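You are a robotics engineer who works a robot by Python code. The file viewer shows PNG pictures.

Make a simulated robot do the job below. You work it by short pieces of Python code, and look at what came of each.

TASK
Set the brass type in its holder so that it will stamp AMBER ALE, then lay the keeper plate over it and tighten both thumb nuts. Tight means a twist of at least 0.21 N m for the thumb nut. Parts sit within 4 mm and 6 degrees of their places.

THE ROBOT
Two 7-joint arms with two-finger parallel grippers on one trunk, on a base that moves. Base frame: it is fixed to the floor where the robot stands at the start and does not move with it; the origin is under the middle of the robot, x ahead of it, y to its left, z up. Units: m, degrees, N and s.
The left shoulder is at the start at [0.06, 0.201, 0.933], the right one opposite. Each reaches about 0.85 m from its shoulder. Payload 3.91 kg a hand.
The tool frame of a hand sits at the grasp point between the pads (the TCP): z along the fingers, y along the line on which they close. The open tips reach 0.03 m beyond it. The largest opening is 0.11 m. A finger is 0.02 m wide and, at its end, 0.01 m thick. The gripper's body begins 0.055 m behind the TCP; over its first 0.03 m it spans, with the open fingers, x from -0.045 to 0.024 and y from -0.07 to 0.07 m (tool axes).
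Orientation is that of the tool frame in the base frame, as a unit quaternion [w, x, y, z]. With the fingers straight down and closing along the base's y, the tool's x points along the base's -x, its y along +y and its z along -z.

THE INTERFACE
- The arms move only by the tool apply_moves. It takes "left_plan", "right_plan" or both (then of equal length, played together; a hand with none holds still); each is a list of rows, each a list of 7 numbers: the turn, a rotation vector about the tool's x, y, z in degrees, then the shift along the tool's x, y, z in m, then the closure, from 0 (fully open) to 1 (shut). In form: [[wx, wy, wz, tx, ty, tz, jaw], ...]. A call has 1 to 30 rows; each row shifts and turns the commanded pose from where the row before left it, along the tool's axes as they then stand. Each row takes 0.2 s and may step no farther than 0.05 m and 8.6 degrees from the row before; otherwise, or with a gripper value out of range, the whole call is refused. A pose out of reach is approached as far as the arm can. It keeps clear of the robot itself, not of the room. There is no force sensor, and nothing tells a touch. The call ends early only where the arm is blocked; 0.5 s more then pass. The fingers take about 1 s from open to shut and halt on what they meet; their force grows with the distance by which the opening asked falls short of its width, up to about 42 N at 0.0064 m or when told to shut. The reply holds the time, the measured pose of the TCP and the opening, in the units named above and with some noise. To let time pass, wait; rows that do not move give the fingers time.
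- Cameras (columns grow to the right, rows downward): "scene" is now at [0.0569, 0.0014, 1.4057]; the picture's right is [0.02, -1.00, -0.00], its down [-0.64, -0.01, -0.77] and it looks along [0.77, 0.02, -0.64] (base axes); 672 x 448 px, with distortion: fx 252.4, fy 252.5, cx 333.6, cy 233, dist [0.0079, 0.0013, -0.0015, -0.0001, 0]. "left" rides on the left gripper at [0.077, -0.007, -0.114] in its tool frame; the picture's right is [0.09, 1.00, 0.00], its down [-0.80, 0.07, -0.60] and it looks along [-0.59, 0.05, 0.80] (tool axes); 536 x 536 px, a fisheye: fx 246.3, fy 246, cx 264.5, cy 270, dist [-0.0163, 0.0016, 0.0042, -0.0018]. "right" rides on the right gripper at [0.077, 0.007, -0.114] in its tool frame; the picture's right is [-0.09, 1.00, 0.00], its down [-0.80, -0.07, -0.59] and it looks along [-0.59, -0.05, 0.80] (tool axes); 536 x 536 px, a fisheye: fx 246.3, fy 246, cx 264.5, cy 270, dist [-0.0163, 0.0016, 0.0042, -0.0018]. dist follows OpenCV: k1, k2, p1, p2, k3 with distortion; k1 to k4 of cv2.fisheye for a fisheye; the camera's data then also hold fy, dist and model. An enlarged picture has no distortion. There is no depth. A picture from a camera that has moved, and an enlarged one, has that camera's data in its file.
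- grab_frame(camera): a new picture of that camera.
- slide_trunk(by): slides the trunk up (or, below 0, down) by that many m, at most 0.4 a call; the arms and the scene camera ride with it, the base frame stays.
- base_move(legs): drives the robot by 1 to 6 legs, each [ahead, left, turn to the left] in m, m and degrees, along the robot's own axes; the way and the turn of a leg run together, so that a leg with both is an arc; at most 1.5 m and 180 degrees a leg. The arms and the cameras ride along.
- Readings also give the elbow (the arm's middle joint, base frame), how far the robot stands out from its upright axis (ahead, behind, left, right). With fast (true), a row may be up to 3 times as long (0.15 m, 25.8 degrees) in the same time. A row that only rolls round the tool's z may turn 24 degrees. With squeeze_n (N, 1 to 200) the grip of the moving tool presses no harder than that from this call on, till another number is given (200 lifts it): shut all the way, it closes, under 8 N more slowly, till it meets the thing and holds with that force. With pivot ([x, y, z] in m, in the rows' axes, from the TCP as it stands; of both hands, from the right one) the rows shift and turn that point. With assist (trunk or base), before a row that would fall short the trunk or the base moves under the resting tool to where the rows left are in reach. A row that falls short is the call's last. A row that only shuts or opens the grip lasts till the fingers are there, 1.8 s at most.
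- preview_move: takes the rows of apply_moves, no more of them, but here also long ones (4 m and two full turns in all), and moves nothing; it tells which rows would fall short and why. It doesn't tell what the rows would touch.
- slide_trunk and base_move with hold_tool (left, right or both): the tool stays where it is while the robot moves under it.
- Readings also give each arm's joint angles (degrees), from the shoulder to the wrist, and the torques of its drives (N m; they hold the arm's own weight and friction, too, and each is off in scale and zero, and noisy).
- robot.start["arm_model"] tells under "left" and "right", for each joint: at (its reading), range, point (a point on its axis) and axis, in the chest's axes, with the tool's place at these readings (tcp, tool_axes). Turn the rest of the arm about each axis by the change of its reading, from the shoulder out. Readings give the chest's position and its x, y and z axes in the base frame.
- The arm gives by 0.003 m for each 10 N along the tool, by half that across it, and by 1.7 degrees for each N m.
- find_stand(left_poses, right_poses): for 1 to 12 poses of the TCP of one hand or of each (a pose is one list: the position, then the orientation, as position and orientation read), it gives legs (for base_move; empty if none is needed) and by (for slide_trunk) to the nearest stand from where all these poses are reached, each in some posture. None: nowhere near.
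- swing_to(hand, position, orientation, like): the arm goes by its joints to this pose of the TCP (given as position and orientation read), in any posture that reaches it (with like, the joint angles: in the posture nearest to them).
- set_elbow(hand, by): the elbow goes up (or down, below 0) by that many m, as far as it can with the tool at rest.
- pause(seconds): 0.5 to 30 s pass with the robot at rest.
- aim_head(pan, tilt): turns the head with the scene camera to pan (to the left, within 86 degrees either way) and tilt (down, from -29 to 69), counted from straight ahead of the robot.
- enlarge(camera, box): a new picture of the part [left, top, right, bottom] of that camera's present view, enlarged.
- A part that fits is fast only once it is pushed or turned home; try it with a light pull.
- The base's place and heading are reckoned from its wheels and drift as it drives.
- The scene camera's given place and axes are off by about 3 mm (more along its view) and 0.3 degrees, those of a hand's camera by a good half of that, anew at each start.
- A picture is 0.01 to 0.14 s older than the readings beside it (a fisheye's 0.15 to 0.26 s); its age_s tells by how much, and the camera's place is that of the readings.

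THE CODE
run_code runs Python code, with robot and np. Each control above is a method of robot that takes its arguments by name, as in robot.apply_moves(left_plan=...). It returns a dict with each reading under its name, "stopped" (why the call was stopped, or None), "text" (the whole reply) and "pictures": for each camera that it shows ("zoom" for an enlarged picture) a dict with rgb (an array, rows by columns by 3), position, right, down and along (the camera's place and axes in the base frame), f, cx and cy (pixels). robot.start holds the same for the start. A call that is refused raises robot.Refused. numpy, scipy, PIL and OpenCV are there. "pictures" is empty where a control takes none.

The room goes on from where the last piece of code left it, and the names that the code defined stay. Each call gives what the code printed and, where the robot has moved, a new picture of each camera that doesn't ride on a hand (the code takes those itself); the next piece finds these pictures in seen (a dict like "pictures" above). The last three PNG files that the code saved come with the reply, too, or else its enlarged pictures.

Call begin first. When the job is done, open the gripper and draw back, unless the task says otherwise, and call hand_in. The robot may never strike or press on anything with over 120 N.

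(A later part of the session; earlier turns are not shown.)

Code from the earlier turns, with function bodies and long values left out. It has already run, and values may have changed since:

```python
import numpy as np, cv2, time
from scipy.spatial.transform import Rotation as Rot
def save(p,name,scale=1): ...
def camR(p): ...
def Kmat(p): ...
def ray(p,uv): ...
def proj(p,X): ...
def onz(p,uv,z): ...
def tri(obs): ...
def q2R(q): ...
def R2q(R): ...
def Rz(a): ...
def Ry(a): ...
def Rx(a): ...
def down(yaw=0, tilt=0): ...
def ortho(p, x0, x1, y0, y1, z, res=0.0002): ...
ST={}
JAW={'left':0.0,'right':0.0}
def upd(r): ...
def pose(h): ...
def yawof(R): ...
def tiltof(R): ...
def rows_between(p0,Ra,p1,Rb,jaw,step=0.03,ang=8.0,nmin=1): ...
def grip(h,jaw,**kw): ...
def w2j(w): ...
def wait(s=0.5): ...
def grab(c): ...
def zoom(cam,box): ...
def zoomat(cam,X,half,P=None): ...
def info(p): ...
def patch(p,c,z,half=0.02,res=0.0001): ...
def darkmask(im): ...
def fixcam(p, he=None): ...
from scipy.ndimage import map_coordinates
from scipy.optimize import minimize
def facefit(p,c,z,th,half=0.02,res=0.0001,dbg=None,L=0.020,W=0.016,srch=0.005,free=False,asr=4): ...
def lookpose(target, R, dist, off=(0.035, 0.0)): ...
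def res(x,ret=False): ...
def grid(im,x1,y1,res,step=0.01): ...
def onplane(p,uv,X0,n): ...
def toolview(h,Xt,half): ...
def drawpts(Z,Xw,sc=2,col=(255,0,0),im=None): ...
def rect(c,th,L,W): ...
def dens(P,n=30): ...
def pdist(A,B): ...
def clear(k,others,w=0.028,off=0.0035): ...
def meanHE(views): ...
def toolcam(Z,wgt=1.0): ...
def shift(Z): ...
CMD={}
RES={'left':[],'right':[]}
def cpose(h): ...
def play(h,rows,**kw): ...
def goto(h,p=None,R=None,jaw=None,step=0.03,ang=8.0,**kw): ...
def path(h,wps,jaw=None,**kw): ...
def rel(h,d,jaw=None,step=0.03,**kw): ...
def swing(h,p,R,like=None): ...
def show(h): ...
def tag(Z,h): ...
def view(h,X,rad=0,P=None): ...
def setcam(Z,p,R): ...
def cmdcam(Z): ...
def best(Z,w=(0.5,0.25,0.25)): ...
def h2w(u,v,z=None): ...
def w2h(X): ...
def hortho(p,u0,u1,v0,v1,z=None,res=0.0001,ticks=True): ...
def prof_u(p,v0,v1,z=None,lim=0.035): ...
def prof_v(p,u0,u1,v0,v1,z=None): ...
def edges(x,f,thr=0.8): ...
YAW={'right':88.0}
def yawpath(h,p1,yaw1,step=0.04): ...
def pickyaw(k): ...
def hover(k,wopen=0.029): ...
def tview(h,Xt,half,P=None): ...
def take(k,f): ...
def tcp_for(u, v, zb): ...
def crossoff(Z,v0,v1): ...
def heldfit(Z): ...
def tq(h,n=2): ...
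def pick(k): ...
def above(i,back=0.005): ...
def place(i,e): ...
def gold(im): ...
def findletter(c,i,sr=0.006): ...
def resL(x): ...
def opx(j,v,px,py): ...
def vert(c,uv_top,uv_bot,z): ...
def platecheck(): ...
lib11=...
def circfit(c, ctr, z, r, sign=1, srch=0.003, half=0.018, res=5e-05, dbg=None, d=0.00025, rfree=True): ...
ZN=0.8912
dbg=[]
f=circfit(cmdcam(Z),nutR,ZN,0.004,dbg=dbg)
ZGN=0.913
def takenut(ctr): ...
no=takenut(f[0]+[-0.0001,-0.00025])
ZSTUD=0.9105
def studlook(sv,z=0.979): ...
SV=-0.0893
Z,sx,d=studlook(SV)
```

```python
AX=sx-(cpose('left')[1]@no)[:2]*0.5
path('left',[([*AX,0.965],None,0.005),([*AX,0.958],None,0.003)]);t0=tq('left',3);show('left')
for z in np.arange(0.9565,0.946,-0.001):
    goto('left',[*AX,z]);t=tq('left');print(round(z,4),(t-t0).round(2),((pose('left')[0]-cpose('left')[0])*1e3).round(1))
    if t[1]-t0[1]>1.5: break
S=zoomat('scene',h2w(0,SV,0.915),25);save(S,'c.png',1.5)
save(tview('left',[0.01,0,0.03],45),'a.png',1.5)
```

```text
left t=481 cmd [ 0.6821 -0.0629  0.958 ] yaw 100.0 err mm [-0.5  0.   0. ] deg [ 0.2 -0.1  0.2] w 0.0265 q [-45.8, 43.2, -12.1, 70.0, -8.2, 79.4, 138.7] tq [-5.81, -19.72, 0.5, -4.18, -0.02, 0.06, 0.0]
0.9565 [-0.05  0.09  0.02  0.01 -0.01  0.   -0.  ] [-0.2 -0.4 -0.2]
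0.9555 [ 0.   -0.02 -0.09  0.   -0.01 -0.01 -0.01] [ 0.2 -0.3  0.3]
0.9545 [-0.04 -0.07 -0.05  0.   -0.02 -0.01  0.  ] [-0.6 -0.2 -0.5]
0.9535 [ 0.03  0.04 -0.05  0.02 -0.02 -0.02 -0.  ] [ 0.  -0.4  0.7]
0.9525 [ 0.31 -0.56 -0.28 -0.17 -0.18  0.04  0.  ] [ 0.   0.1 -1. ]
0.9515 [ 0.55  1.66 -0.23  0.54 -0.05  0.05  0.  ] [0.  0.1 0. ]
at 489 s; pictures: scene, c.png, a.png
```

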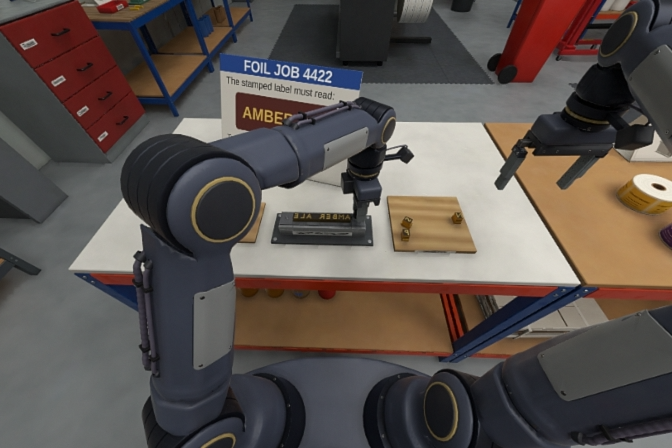

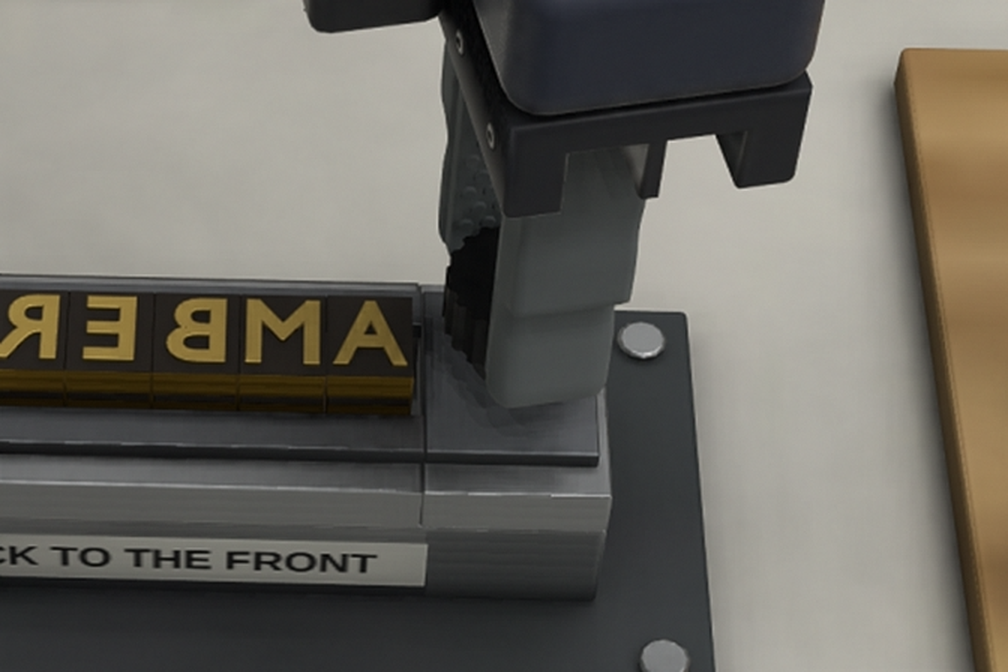

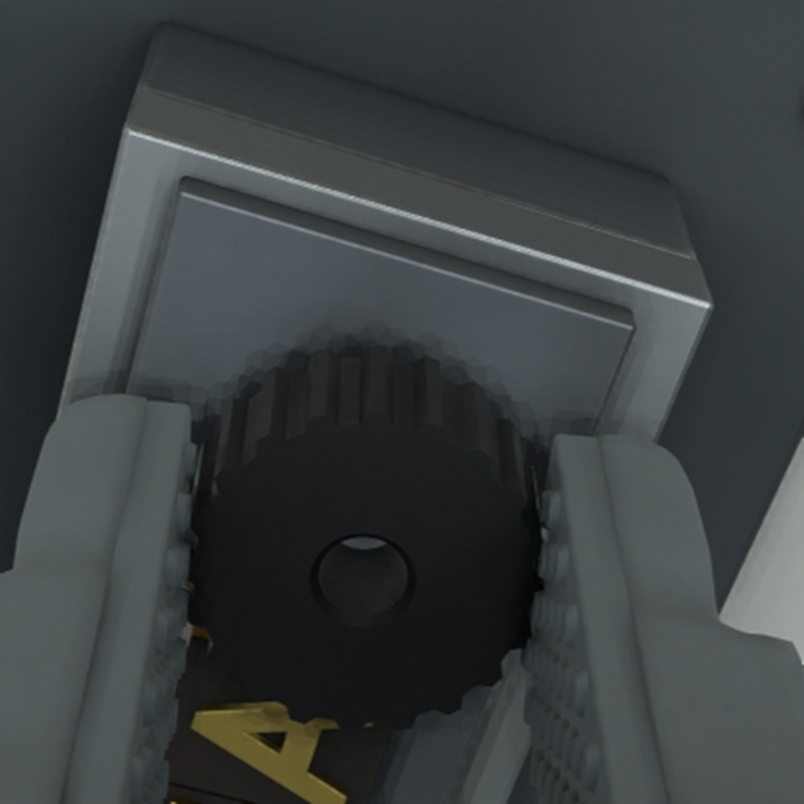

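```python
def turn(deg,pitch=0.001,per=12.5):
    n=int(np.ceil(abs(deg)/per));
    rows=[[0,0,deg/n,0,0,pitch*deg/360/n,JAW['left']]]*n
    play('left',rows);YAW['left']-=deg
def stroke(total,seg=50,pitch=0.001,lim=0.10):
    done=0
    while done<total-1e-6:
        d=min(seg,total-done);turn(d,pitch);done+=d;t1=ST['left_joint torques'][6];t=tq('left',1)
        p,R=pose('left');c,Rc=cpose('left')
        print('yaw',round(YAW['left']),'z',round(c[2],4),'err',((p-c)*1e3).round(1),'dyaw',round(np.degrees(Rot.from_matrix(R@Rc.T).as_rotvec())[2],1),'dt',(t-t0).round(2),'t7',t1,t[6],'q7',ST['left_joint angles'][6])
        if abs(t[6])>lim and abs(t1)>lim: print('resistance');return done
    return done
stroke(275)
S=zoomat('scene',h2w(0,SV,0.915),25);save(S,'c.png',1.5)
save(tview('left',[0.01,0,0.03],45),'a.png',1.5)
```

```text
yaw 50 z 0.9514 err [-0.1  0.1 -0.1] dyaw 0.1 dt [ 0.26  1.46  0.34  0.46 -0.02  0.03  0.05] t7 0.0 0.05 q7 93.9
yaw 0 z 0.9512 err [ 0.  0. -0.] dyaw -0.1 dt [0.13 1.32 1.11 0.72 0.1  0.16 0.05] t7 -0.03 0.05 q7 47.9
yaw -50 z 0.9511 err [ 0.  -0.1 -0.1] dyaw 0.0 dt [ 0.06  0.75  1.38  0.9  -0.11  0.09  0.03] t7 -0.03 0.03 q7 1.7
yaw -100 z 0.9509 err [1.1 0.1 0.9] dyaw -0.4 dt [ 2.29 -0.48  1.13  0.88 -0.64  0.26 -0.05] t7 0.0 -0.05 q7 -44.5
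yaw -150 z 0.9508 err [1.  0.1 0.9] dyaw -0.3 dt [ 0.48 -0.39  1.92  0.94 -0.65 -0.15 -0.03] t7 -0.06 -0.03 q7 -91.1
yaw -175 z 0.9507 err [1.1 0.1 0.9] dyaw -0.2 dt [ 0.32 -0.17  2.01  0.82 -0.65 -0.06 -0.02] t7 -0.04 -0.02 q7 -114.5
at 499 s; pictures: scene, c.png, a.png
```

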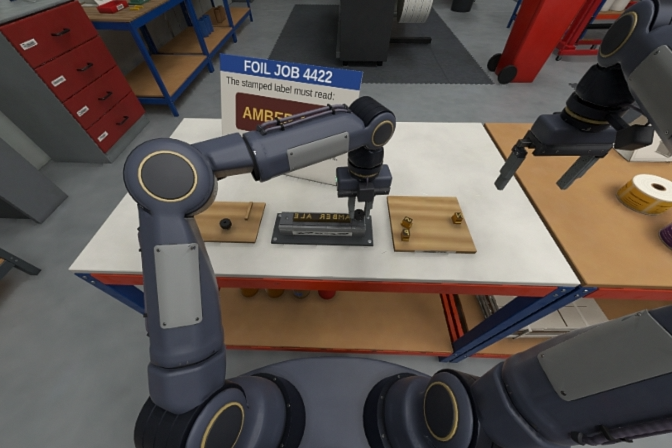

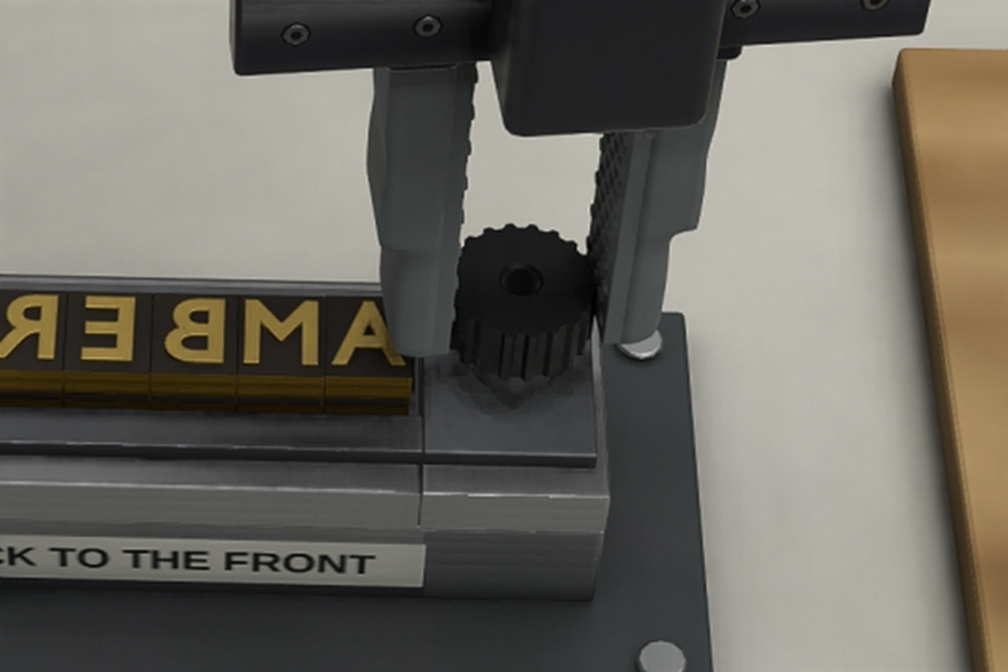

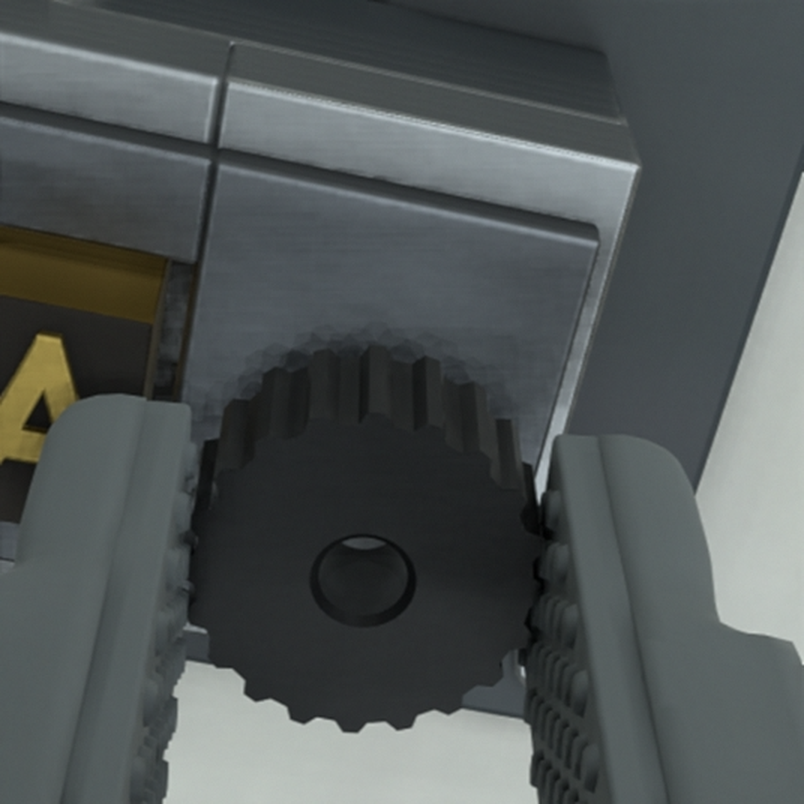

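```python
p,_=cpose('left');tb=tq('left')
for dz in[0.001,0.002,0.0]:
    goto('left',p+[0,0,dz]);print(dz,(tq('left')-tb).round(2),((pose('left')[0]-p)*1e3).round(1))
```

```text
0.001 [-0.18 -1.49  0.32 -0.17 -0.02  0.    0.  ] [1.2 0.1 0.9]
0.002 [-0.5  -2.87  0.68 -0.41 -0.02  0.04  0.  ] [1.2 0.1 0.9]
0.0 [-0.1  -0.21  0.1   0.15  0.   -0.05  0.04] [1.2 0.1 0.9]
at 504 s; pictures: scene
```

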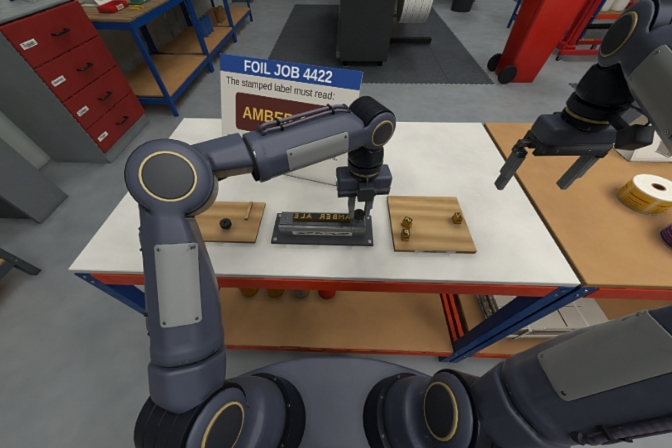

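```python
def nutobs():
    wait(0.5);Z=tview('left',[0,0,0.024],30);p,R=Z['cmd'];c=cmdcam(Z)
    f=circfit(c,p,p[2]-0.021,0.0042,half=0.008)
    X=np.r_[f[0],p[2]-0.021]-R[:,0]*0.00015
    return (c,proj(c,X)[0])
def rewind(to=100):
    grip('left',w2j(0.038));ob=[nutobs()];n=3;d=(to-YAW['left'])/n
    for i in range(n): turn(-d,0,per=20);ob.append(nutobs())
    X,e=tri(ob);print('nut top',X,'resid',(e*1e3).round(2),'vs cmd',((X-cpose('left')[0])*1e3).round(2))
    return X
def regrip(X):
    global t0
    goto('left',[X[0],X[1],max(X[2]+0.021,0.9495)],down(YAW['left']));t0=tq('left',1)
    grip('left',1.0,squeeze_n=35);print('gripped',ST['left_gripper_width'],(tq('left',1)-t0).round(2))
X=rewind();regrip(X);stroke(275)
```

```text
nut top [ 0.6817 -0.0633  0.9304] resid [0.1  0.39 0.41 0.2 ] vs cmd [ -0.4   -0.36 -20.38]
gripped 0.0267 [-0.16 -0.82 -0.1  -0.2   0.03  0.   -0.01]
yaw 50 z 0.9512 err [-0.5  0.9  1.4] dyaw -0.0 dt [0.25 1.27 0.41 0.5  0.03 0.09 0.02] t7 -0.06 0.03 q7 93.1
yaw 0 z 0.9511 err [-0.3  0.7  1.4] dyaw -0.2 dt [-0.64 -1.52  1.31  0.11  0.07  0.1   0.03] t7 -0.02 0.04 q7 47.8
yaw -50 z 0.9509 err [-0.3  0.4  1.4] dyaw -0.2 dt [-0.53 -1.93  1.68  0.15 -0.09  0.07  0.  ] t7 -0.08 0.01 q7 1.6
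yaw -100 z 0.9508 err [-1.1 -0.2  1.5] dyaw -0.2 dt [-0.52 -2.31  2.33  0.52 -0.11  0.06  0.01] t7 -0.04 0.02 q7 -44.1
yaw -150 z 0.9507 err [-1.3 -0.1  1.4] dyaw 0.0 dt [-1.   -2.75  2.9   0.78 -0.09  0.02  0.02] t7 0.01 0.03 q7 -90.8
yaw -175 z 0.9506 err [-1.3  0.1  1.5] dyaw 0.0 dt [-1.23 -2.63  3.22  0.8  -0.05  0.07  0.04] t7 -0.02 0.05 q7 -114.1
at 523 s; pictures: scene, 969_zoom.png, 973_zoom.png, 977_zoom.png
```

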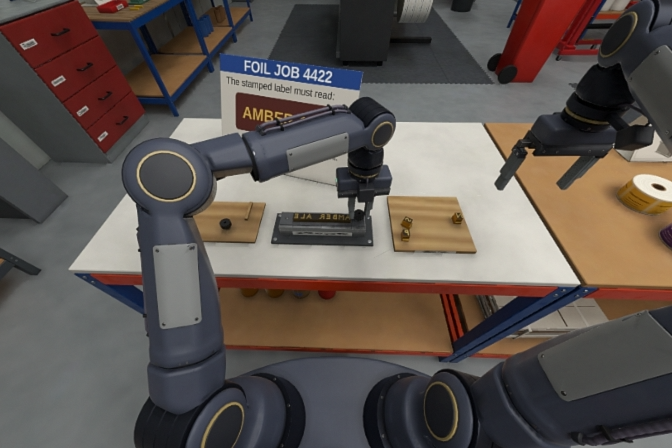

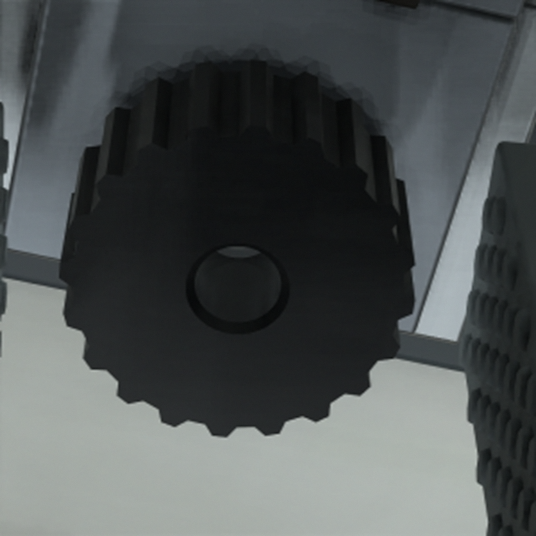

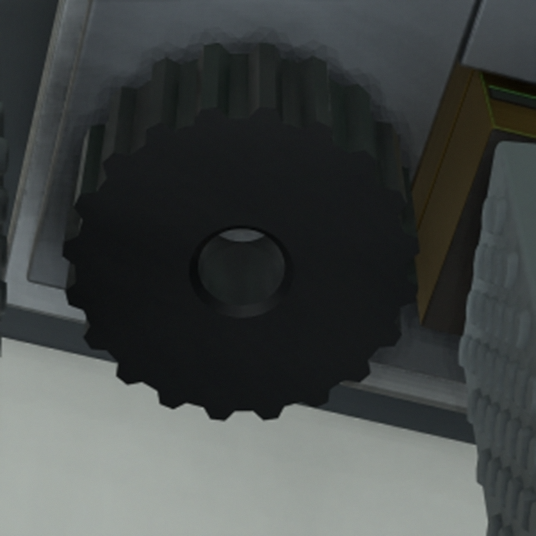

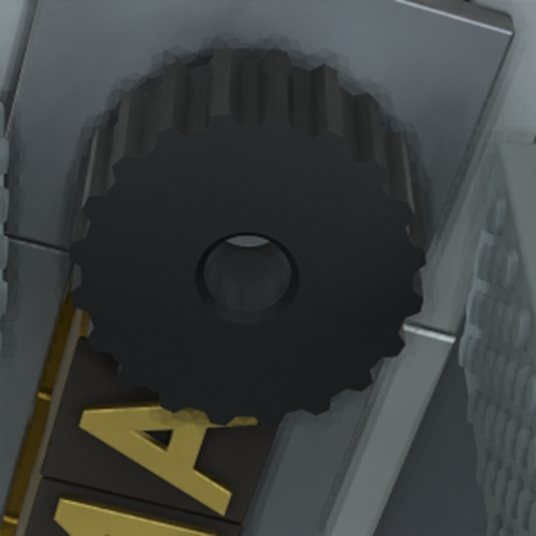

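```python
X=rewind();regrip(X);stroke(275,seg=35,pitch=0.0013)
```

```text
nut top [ 0.6819 -0.0633  0.9289] resid [0.14 0.34 0.4  0.27] vs cmd [  0.2   -0.03 -21.66]
gripped 0.0266 [-0.06 -0.41 -0.12 -0.2  -0.1  -0.01  0.01]
yaw 65 z 0.9498 err [0.4 0.3 1.8] dyaw -0.2 dt [-0.32 -0.64  0.4  -0.21  0.    0.03  0.04] t7 -0.03 0.03 q7 106.8
yaw 30 z 0.9497 err [0.4 0.2 1.8] dyaw -0.2 dt [-0.41 -0.81  0.96 -0.05  0.04  0.08  0.06] t7 -0.01 0.05 q7 75.5
yaw -5 z 0.9495 err [0.4 0.2 1.9] dyaw -0.2 dt [-0.23 -1.05  1.34  0.02 -0.05  0.05  0.02] t7 -0.05 0.01 q7 43.2
yaw -40 z 0.9494 err [0.4 0.2 1.9] dyaw -0.3 dt [-0.51 -1.25  1.89  0.19 -0.05  0.08  0.05] t7 -0.05 0.04 q7 10.9
yaw -75 z 0.9493 err [0.4 0.2 1.9] dyaw -0.1 dt [-0.77 -1.58  2.12  0.31  0.    0.08  0.07] t7 -0.03 0.06 q7 -21.4
yaw -110 z 0.9492 err [0.4 0.1 1.9] dyaw -0.4 dt [-0.84 -1.82  2.63  0.62 -0.06  0.07  0.01] t7 -0.05 0.0 q7 -53.6
yaw -145 z 0.949 err [0.4 0.1 2. ] dyaw -0.1 dt [-0.88 -2.4   2.91  0.67 -0.09  0.09  0.04] t7 -0.01 0.03 q7 -86.0
yaw -175 z 0.9489 err [0.3 0.3 1.5] dyaw -0.3 dt [-1.26 -2.49  3.27  1.02 -0.02  0.06  0.05] t7 -0.02 0.04 q7 -113.9
at 545 s; pictures: scene, 1002_zoom.png, 1006_zoom.png, 1010_zoom.png
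```

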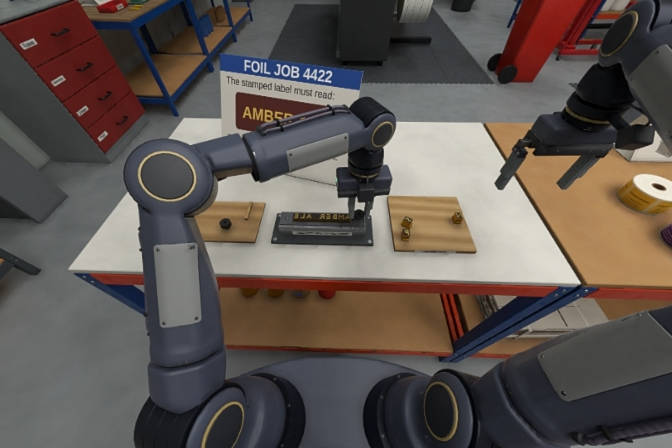

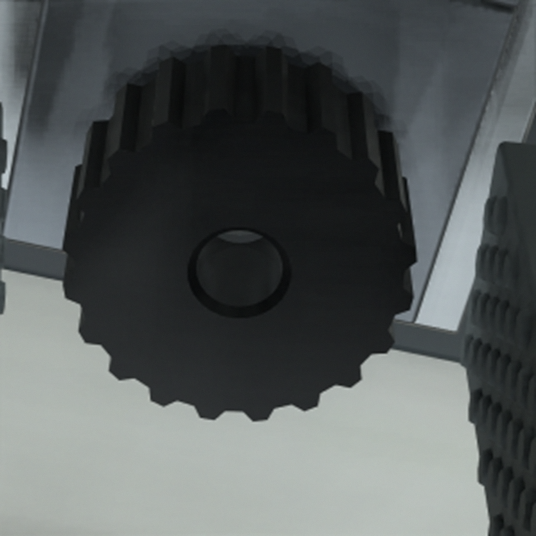

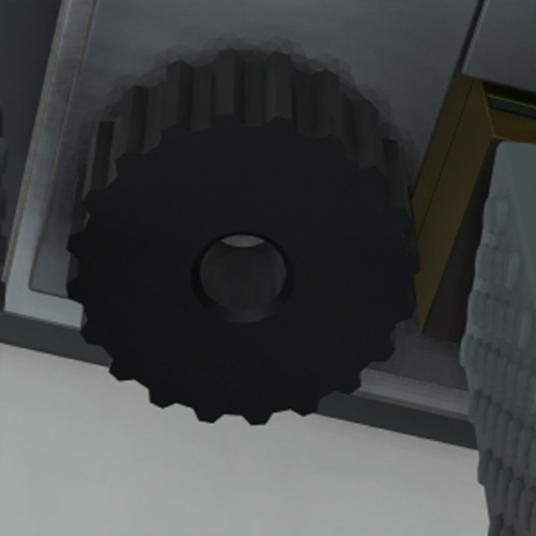

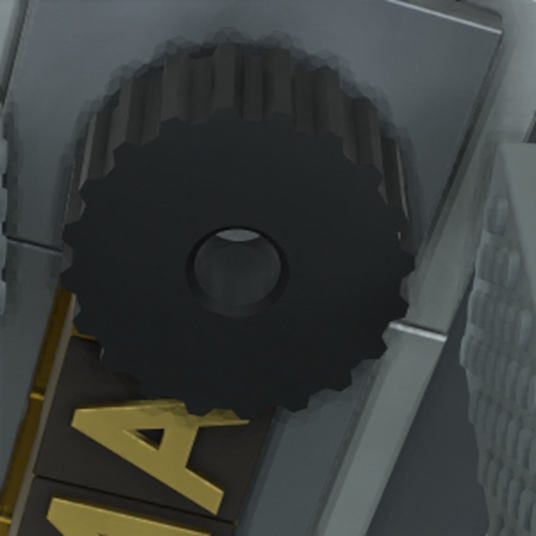

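```python
def regrip(X,sq=10):
    global t0
    goto('left',[X[0],X[1],max(X[2]+0.021,0.9485)],down(YAW['left']));t0=tq('left',1)
    grip('left',1.0,squeeze_n=sq);print('gripped',ST['left_gripper_width'],(tq('left',1)-t0).round(2))
X=rewind();regrip(X);stroke(275,seg=25,pitch=0.001)
save(tview('left',[0.01,0,0.03],45),'a.png',1.5)
```

```text
nut top [ 0.6817 -0.0633  0.9276] resid [0.35 0.18 0.17 0.29] vs cmd [ -0.17   0.01 -21.29]
gripped 0.0276 [-0.48 -0.93  0.14 -0.06  0.02  0.06  0.01]
yaw 75 z 0.9486 err [-0.5  0.4  2.3] dyaw -0.5 dt [-0.24 -0.57  0.34 -0.13  0.02  0.01  0.05] t7 -0.05 0.03 q7 115.8
yaw 50 z 0.9485 err [-0.1  0.5  2.4] dyaw -0.3 dt [-0.16 -0.83  0.57 -0.16 -0.06  0.03  0.07] t7 -0.05 0.05 q7 93.2
yaw 25 z 0.9484 err [-0.2  0.6  2.6] dyaw -0.2 dt [-0.36 -0.86  0.95  0.09  0.02  0.01  0.07] t7 -0.02 0.05 q7 70.3
yaw 0 z 0.9484 err [-0.2  0.7  2.5] dyaw -0.2 dt [-0.89 -0.8   1.19 -0.14 -0.04  0.11  0.06] t7 -0.02 0.04 q7 48.1
yaw -25 z 0.9483 err [-0.1  0.7  2.6] dyaw -0.3 dt [-0.76 -1.56  1.63  0.18  0.02  0.06  0.07] t7 0.0 0.05 q7 25.0
yaw -50 z 0.9482 err [-0.1  0.9  2.7] dyaw -0.3 dt [-0.57 -1.82  1.88  0.29 -0.04  0.03  0.05] t7 -0.04 0.03 q7 1.7
yaw -75 z 0.9482 err [0.  0.8 2.6] dyaw -0.0 dt [-0.85 -1.84  2.19  0.38 -0.02  0.09  0.07] t7 0.0 0.05 q7 -21.3
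yaw -100 z 0.9481 err [0.1 0.9 2.7] dyaw -0.6 dt [-1.1  -1.98  2.61  0.59  0.07  0.    0.06] t7 -0.03 0.04 q7 -45.0
yaw -125 z 0.948 err [0.2 1.  2.8] dyaw -0.2 dt [-1.08 -2.3   2.76  0.75 -0.02  0.1   0.06] t7 -0.02 0.04 q7 -67.5
yaw -150 z 0.948 err [0.2 0.8 2.7] dyaw -0.1 dt [-0.61 -2.88  3.05  1.07 -0.07  0.03  0.07] t7 -0.01 0.05 q7 -90.7
yaw -175 z 0.9479 err [0.2 0.7 2.8] dyaw -0.2 dt [-1.08 -2.77  3.06  0.98 -0.11  0.13  0.06] t7 -0.04 0.04 q7 -114.2
at 569 s; pictures: scene, a.png
```

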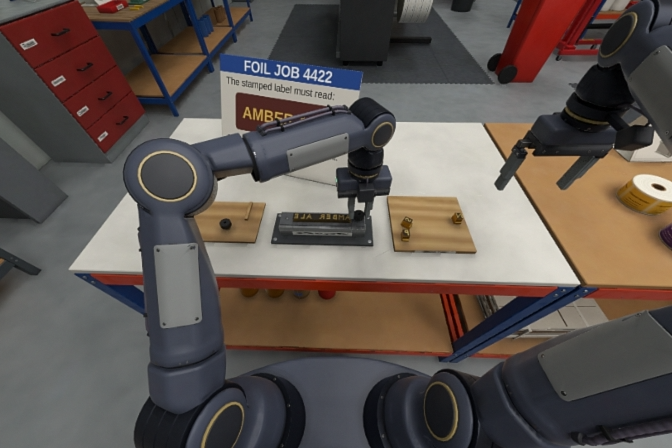

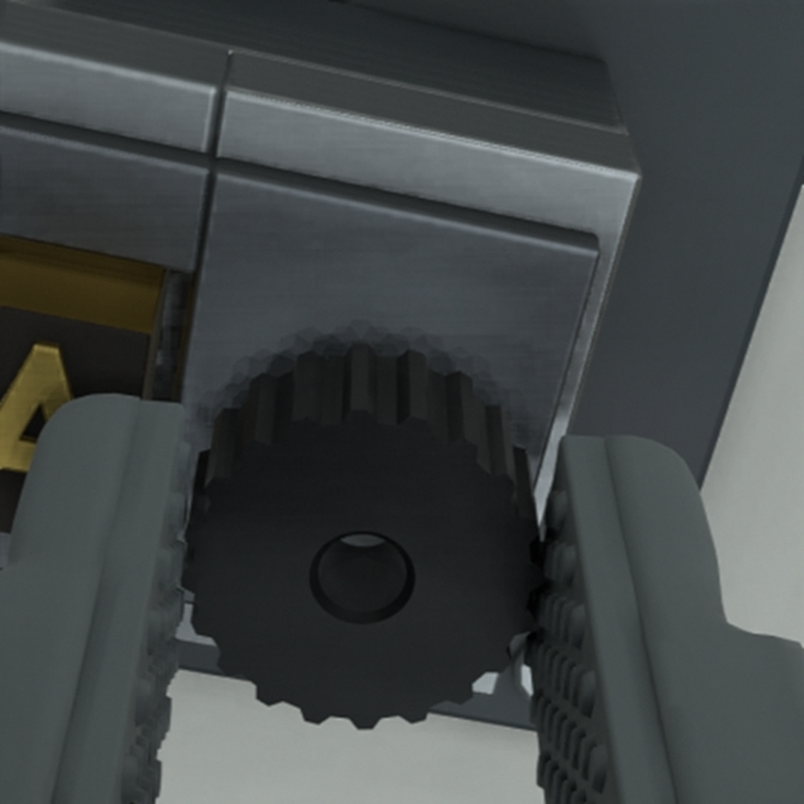

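```python
S1=S;S2=zoomat('scene',h2w(0,SV,0.915),25)
save(np.hstack([S1['rgb'][110:310,240:460],S2['rgb'][110:310,240:460]]),'c.png',3.5)
def sceneheight(S):
    X=np.array([0.6817,-0.0633,0.93]);f=circfit(S,X,0.93,0.0038,half=0.012,srch=0.006,d=0.0005,res=0.0001)
    return f
print(sceneheight(S1),sceneheight(S2))
```

```text
(array([ 0.683 , -0.0654]), np.float64(0.0035190405835587835), np.float64(0.5613182783126831)) (array([ 0.6809, -0.0651]), np.float64(0.0035184084276031953), np.float64(0.4904743731021881))
at 569 s; pictures: c.png
```

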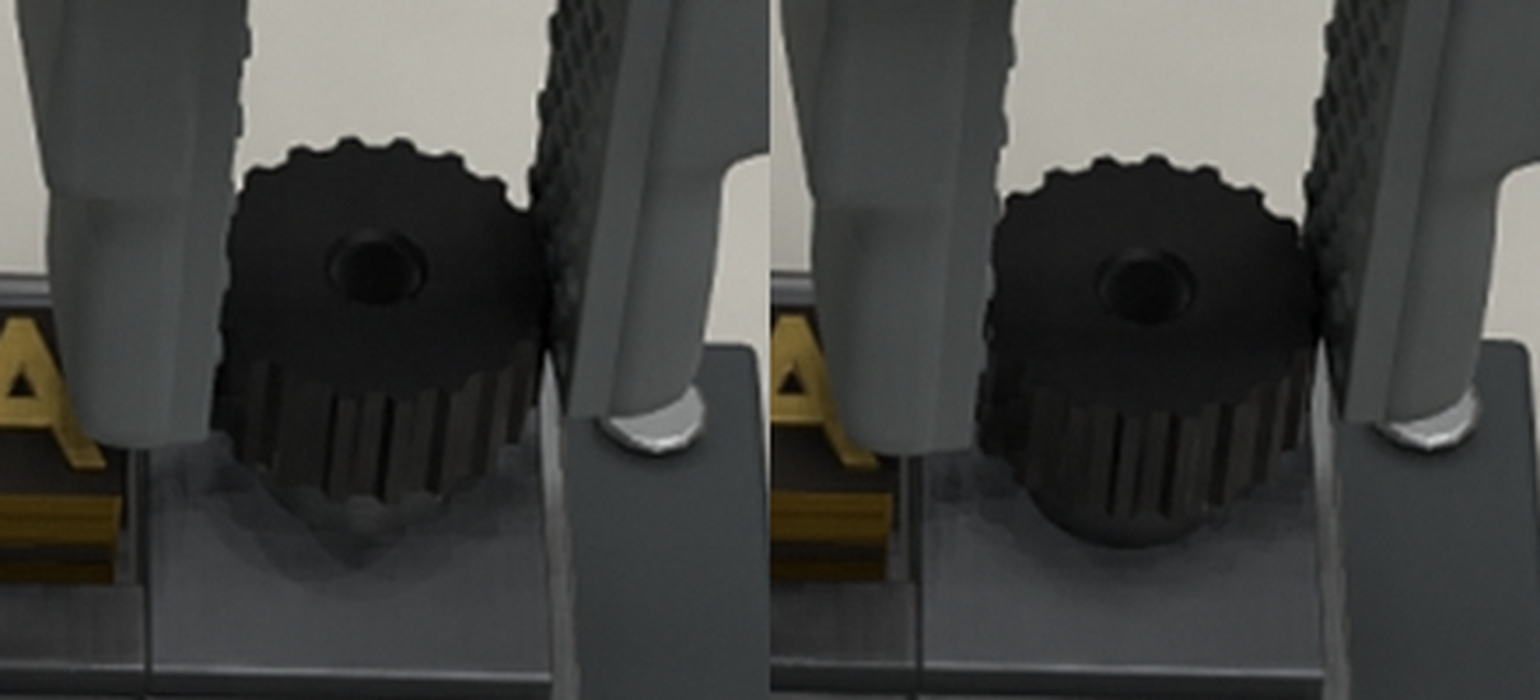

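```python
def regrip(X,sq=10):
    global t0
    goto('left',[X[0],X[1],X[2]+0.0212],down(YAW['left']));t0=tq('left',1)
    grip('left',1.0,squeeze_n=sq);print('gripped',ST['left_gripper_width'],(tq('left',1)-t0).round(2))
X=rewind();regrip(X);stroke(275,seg=20,pitch=0.001)
save(tview('left',[0.01,0,0.03],45),'a.png',1.5)
```

```text
nut top [ 0.6816 -0.0632  0.9262] resid [0.22 0.2  0.44 0.42] vs cmd [ -0.04   0.04 -21.7 ]
gripped 0.0275 [ 0.1  -0.75 -0.09 -0.2  -0.03  0.04 -0.01]
yaw 80 z 0.9473 err [-0.1 -0.9  2.2] dyaw -0.1 dt [-0.22 -0.92  0.23 -0.22 -0.02  0.01  0.05] t7 -0.01 0.05 q7 120.8
yaw 60 z 0.9473 err [-0.2 -0.9  2.2] dyaw -0.2 dt [-0.33 -1.24  0.43  0.01  0.01 -0.06  0.05] t7 -0.01 0.05 q7 102.4
yaw 40 z 0.9472 err [-0.2 -0.9  2.3] dyaw -0.4 dt [-0.45 -0.91  0.77 -0.05  0.07  0.06  0.04] t7 0.0 0.04 q7 84.0
yaw 20 z 0.9472 err [-0.3 -0.9  2.2] dyaw -0.2 dt [-0.34 -1.05  0.97 -0.05 -0.03  0.07  0.04] t7 -0.01 0.04 q7 65.9
yaw 0 z 0.9471 err [-0.2 -0.8  2.4] dyaw -0.1 dt [-0.8  -0.82  1.24 -0.05 -0.04  0.11  0.06] t7 -0.03 0.06 q7 48.1
yaw -20 z 0.947 err [-0.2 -0.8  2.5] dyaw -0.4 dt [-0.68 -1.44  1.6   0.12 -0.04  0.09  0.03] t7 -0.03 0.03 q7 29.5
yaw -40 z 0.947 err [-0.2 -0.9  2.4] dyaw -0.2 dt [-0.46 -1.47  1.93  0.08  0.04  0.05  0.  ] t7 -0.02 0.0 q7 11.2
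yaw -60 z 0.9469 err [-0.2 -0.8  2.5] dyaw -0.4 dt [-0.75 -1.93  2.08  0.4   0.02  0.05  0.05] t7 -0.01 0.05 q7 -7.6
yaw -80 z 0.9469 err [-0.2 -0.8  2.5] dyaw -0.3 dt [-0.87 -2.18  2.26  0.47  0.    0.04  0.03] t7 -0.06 0.03 q7 -26.0
yaw -100 z 0.9468 err [-0.1 -0.7  2.6] dyaw 0.0 dt [-0.92 -2.22  2.56  0.47  0.    0.07  0.05] t7 -0.03 0.05 q7 -44.5
yaw -120 z 0.9468 err [-0.1 -0.9  2.5] dyaw -0.1 dt [-2.26 -1.8   3.34  0.51  0.21 -0.35  0.02] t7 -0.03 0.02 q7 -62.6
yaw -140 z 0.9467 err [-0.1 -0.8  2.6] dyaw -0.2 dt [-0.95 -2.71  3.05  0.78 -0.03  0.07  0.04] t7 -0.03 0.04 q7 -81.4
yaw -160 z 0.9467 err [-0.1 -0.9  2.7] dyaw -0.3 dt [-1.03 -2.39  3.14  0.97 -0.02  0.01  0.04] t7 0.0 0.04 q7 -100.2
yaw -175 z 0.9466 err [-0.2 -0.8  2.9] dyaw -0.2 dt [-1.13 -2.54  3.29  0.93 -0.06  0.07  0.03] t7 0.04 0.03 q7 -114.3
at 596 s; pictures: scene, a.png
```

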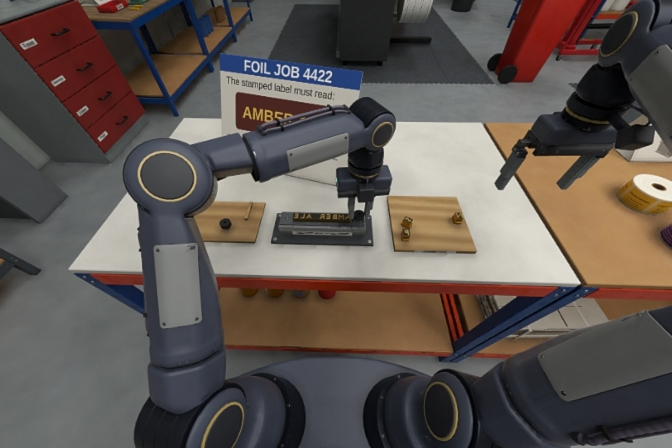

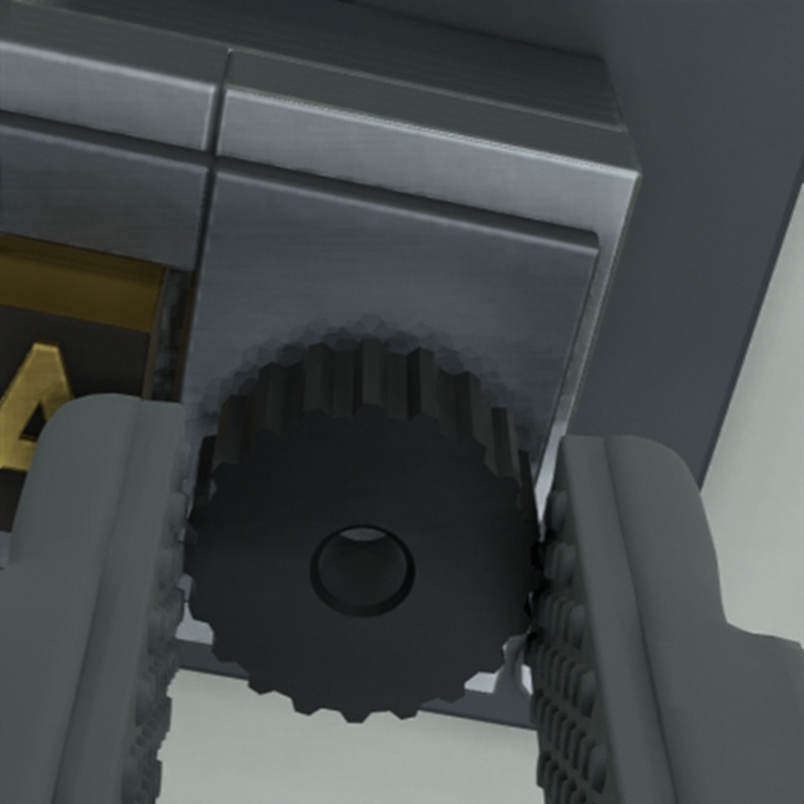

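```python
X=rewind();regrip(X);stroke(275,seg=20,pitch=0.001)
save(tview('left',[0.01,0,0.03],45),'a.png',1.5)
S3=zoomat('scene',h2w(0,SV,0.915),25);print(sceneheight(S3));save(S3,'c.png',1.5)
```

```text
nut top [ 0.6818 -0.0631  0.9241] resid [0.37 0.32 0.45 0.3 ] vs cmd [  0.11   0.19 -22.51]
gripped 0.0274 [-0.16 -0.56 -0.07  0.02 -0.02 -0.01  0.  ]
yaw 80 z 0.9452 err [-0.1 -0.5  4.3] dyaw -0.3 dt [-0.21 -0.7   0.32 -0.03  0.05  0.11  0.03] t7 0.0 0.03 q7 120.6
yaw 60 z 0.9452 err [ 0.  -0.6  4.3] dyaw -0.4 dt [-0.34 -0.54  0.5  -0.21  0.07  0.1   0.02] t7 -0.06 0.02 q7 102.3
yaw 40 z 0.9451 err [ 0.1 -0.7  4.4] dyaw -0.1 dt [-0.36 -0.99  0.8   0.03 -0.01 -0.01 -0.03] t7 -0.12 -0.03 q7 84.1
yaw 20 z 0.9451 err [1.  0.9 3.8] dyaw -0.2 dt [-0.83 -0.81  1.27  0.38  0.14  0.19 -0.03] t7 -0.11 -0.03 q7 65.9
yaw 0 z 0.945 err [0.6 0.6 4. ] dyaw -0.2 dt [-0.21 -1.18  1.29  0.45  0.01  0.19 -0.03] t7 -0.11 -0.03 q7 48.1
yaw -20 z 0.945 err [ 1.2 -0.5  4.7] dyaw -0.3 dt [-0.21  1.2   1.18  0.72 -0.1   0.09  0.  ] t7 -0.04 0.0 q7 29.6
yaw -40 z 0.9449 err [ 1.2 -0.6  4.4] dyaw -0.2 dt [-0.49 -1.48  1.9   0.49  0.    0.1  -0.02] t7 -0.1 -0.02 q7 11.1
yaw -60 z 0.9449 err [ 0.9 -0.3  4.4] dyaw -0.2 dt [-1.11 -1.76  2.04  0.62 -0.06  0.05  0.02] t7 -0.05 0.02 q7 -7.2
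yaw -80 z 0.9448 err [ 1.  -0.6  4.6] dyaw -0.3 dt [-0.69 -0.62  1.97  1.24 -0.08  0.04  0.05] t7 -0.05 0.05 q7 -25.9
yaw -100 z 0.9447 err [0.3 1.3 4.2] dyaw -0.3 dt [-1.75 -1.11  2.78  0.67  0.2   0.03 -0.03] t7 -0.09 -0.03 q7 -44.6
yaw -120 z 0.9447 err [-0.2  0.2  4.3] dyaw -0.1 dt [-1.31 -2.26  2.86  1.01  0.   -0.06 -0.01] t7 -0.09 -0.01 q7 -62.2
yaw -140 z 0.9446 err [0.1 0.6 4.1] dyaw -0.1 dt [-1.94 -1.8   3.47  1.23  0.34  0.07  0.01] t7 -0.02 0.01 q7 -81.0
yaw -160 z 0.9446 err [-0.4  0.1  4.4] dyaw -0.2 dt [-2.19 -1.88  3.54  1.1   0.1  -0.22  0.  ] t7 -0.1 0.0 q7 -99.8
!! deviation [-1.0586  0.561   6.56  ] [ 0.1195 -0.1095 -0.1852] time_s: 623.1
left_position: [0.6807, -0.0625, 0.9511]
left_orientation: [-0.001, 0.999, 0.042, 0.001]
left_gripper_width: 0.0277
left_joint angles: [-15.1, 50.2, 44.8, 71.4, -44.9, 89.3, -113.8]
left_joint torques: [-8.59, -21.21, 4.26, -3.39, 0.03, -0.4, -0.06]
left_elbow: [0.5285, 0.2091, 1.1595]
right_position: [0.6397, -0.3825, 1.0809]
right_orientation: [-0.002, -0.002, 1.0, 0.001]
right_gri
Traceback (most recent call last):
  File "code61", line 1, in <module>
    X=rewind();regrip(X);stroke(275,seg=20,pitch=0.001)
                         ~~~~~~^^^^^^^^^^^^^^^^^^^^^^^^
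  File "code54", line 9, in stroke
    d=min(seg,total-done);turn(d,pitch);done+=d;t1=ST['left_joint torques'][6];t=tq('left',1)
                          ~~~~^^^^^^^^^
  File "code54", line 5, in turn
    play('left',rows);YAW['left']-=deg
    ~~~~^^^^^^^^^^^^^
RuntimeError: deviation
at 623 s; pictures: scene, 1137_zoom.png, 1141_zoom.png, 1145_zoom.png
```

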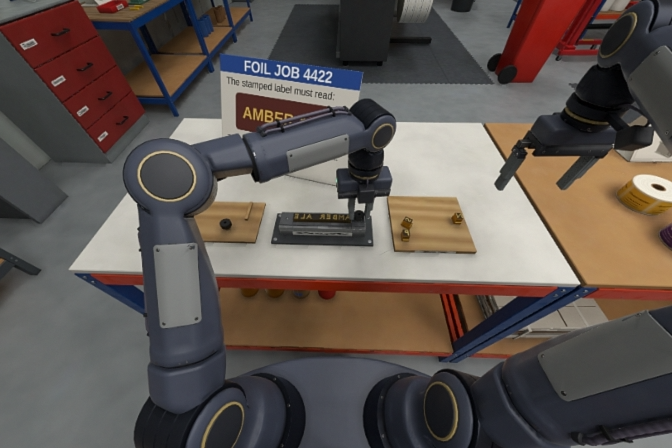

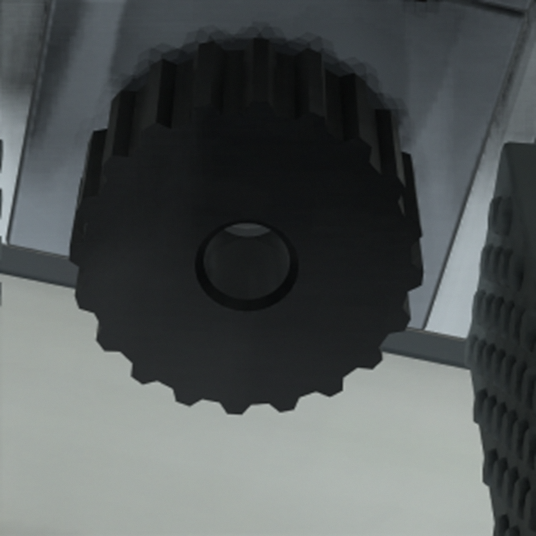

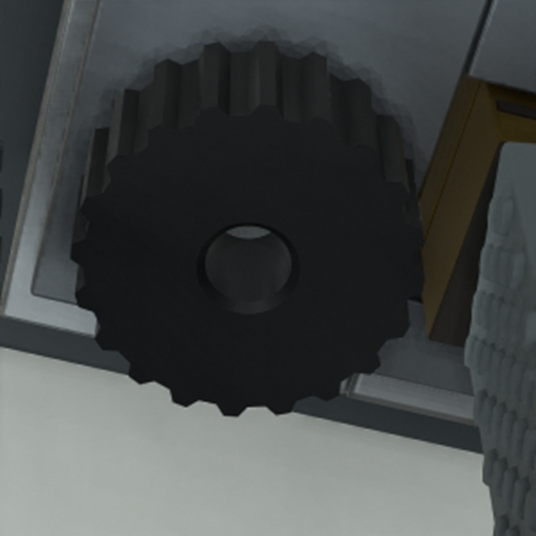

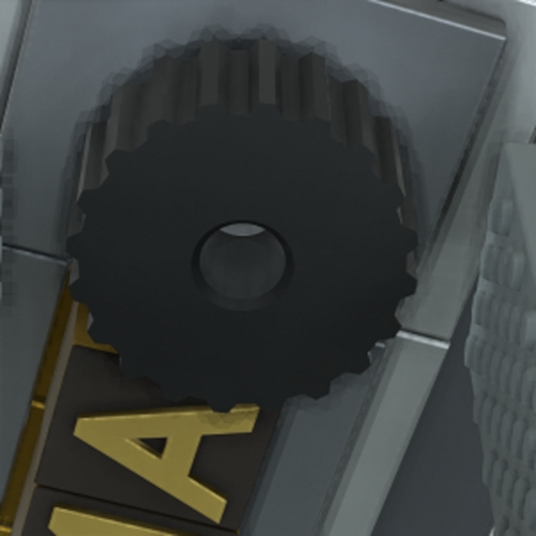

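```python
YAW['left']=-175;wait(0.5);CMD['left']=(pose('left')[0],cpose('left')[1])
save(tview('left',[0.01,0,0.03],45),'a.png',1.5)
grip('left',w2j(0.040));rel('left',[0,0,0.03],step=0.008)
turn(-200,0,per=20)
swing('left',[0.6817,-0.0633,0.985],down(25),like=[-38,43,0,67,-14,84,70]);YAW['left']=25;show('left')
S3=zoomat('scene',h2w(0,SV,0.915),25);print(sceneheight(S3));save(S3,'c.png',1.5)
```

```text
left t=630 cmd [ 0.6817 -0.0633  0.985 ] yaw 25.0 err mm [ 1.2  0.1 -1.4] deg [ 0.2  0.  -0.2] w 0.0403 q [-39.8, 42.2, 0.1, 66.2, -15.6, 85.0, 68.0] tq [-5.84, -19.48, 1.19, -3.95, -0.07, 0.03, 0.0]
(array([ 0.68  , -0.0648]), np.float64(0.0035477915054767523), np.float64(0.6781917214393616))
at 630 s; pictures: scene, a.png, c.png
```

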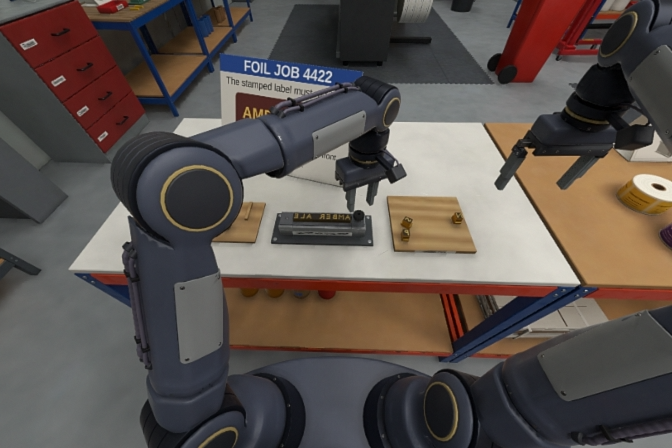

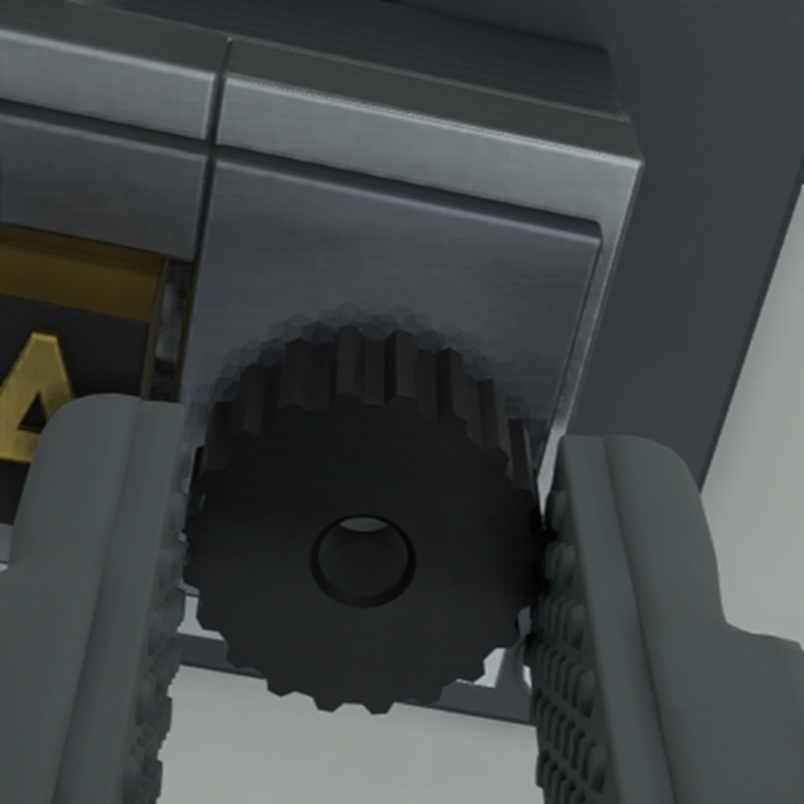

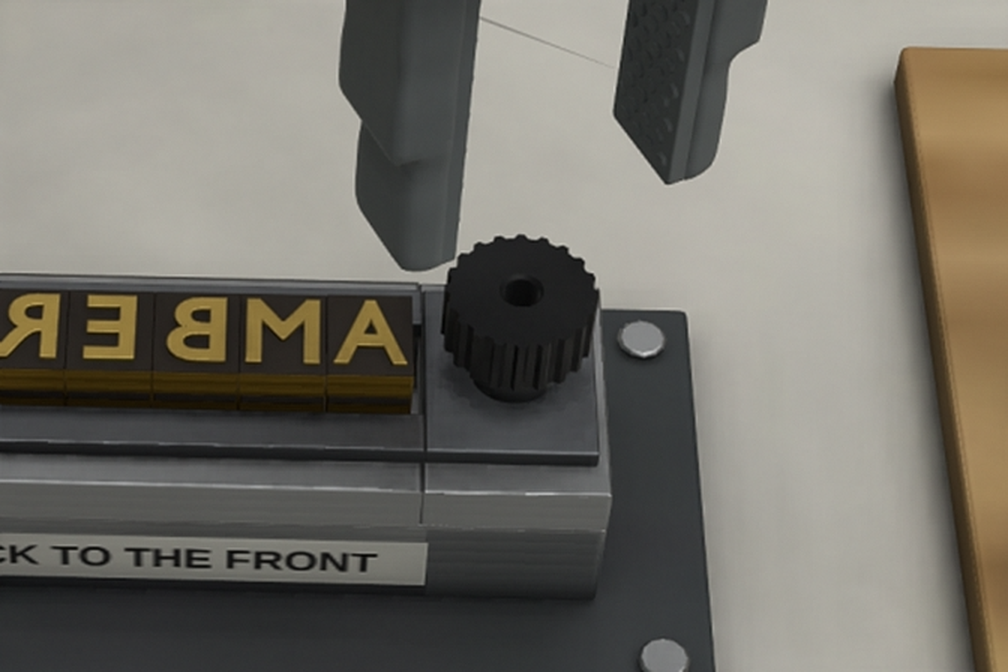

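```python
yawpath('left',[nutL[0],nutL[1],0.985],90);goto('left',[nutL[0],nutL[1],0.94],None,step=0.012);wait(0.5);show('left')
Z=view('left',nutL,0.022);dbg=[]
f=circfit(cmdcam(Z),nutL,ZN,0.004,dbg=dbg);print(f,(f[0]-nutL[:2])*1e3);save(dbg[0],'b.png')
assert np.linalg.norm(f[0]-nutL[:2])<0.003
no=takenut(f[0]+[-0.0001,-0.00025])
SV2=0.0907
yawpath('left',h2w(-0.0009,SV2,0.995),110);goto('left',h2w(-0.0009,SV2,0.981),None,step=0.007);show('left')
Z,sx,d=studlook(SV2);save(d,'c.png',1.5)
```

```text
left t=634 cmd [0.6861 0.2769 0.94  ] yaw 90.0 err mm [ 0.3 -0.  -0.9] deg [-0.1  0.1 -0.2] w 0.0403 q [-17.0, 19.7, -22.2, 88.9, -13.2, 71.8, 90.0] tq [-5.02, -12.79, 1.05, -3.79, -0.01, 0.02, 0.01]
(array([0.6865, 0.2779]), np.float64(0.003984667023658031), np.float64(0.4732297658920288)) [0.4079 1.0104]
left t=638 cmd [0.6864 0.2777 0.913 ] yaw 90.0 err mm [0.3 0.2 0.3] deg [-0.1  0.2 -0.2] w 0.0267 q [-15.6, 21.5, -22.4, 91.5, -12.9, 67.3, 89.6] tq [-5.08, -13.49, 0.76, -3.73, -0.07, 0.09, 0.01]
nut in tool [-0.568   0.0674  0.    ] (np.float64(0.004013486084607254), np.float64(0.4606177508831024))
left t=643 cmd [0.6873 0.1174 0.981 ] yaw 110.0 err mm [ 0.1 -0.6  0.4] deg [ 0.2  0.3 -0.3] w 0.0267 q [-35.6, 26.1, -19.5, 82.8, -10.9, 78.9, 130.0] tq [-5.29, -14.33, 0.72, -4.14, -0.01, 0.01, 0.02]
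stud top [-0.7725 90.6293] (np.float64(0.002060125796118959), np.float64(0.654725193977356))
at 643 s; pictures: scene, b.png, a.png, c.png
```

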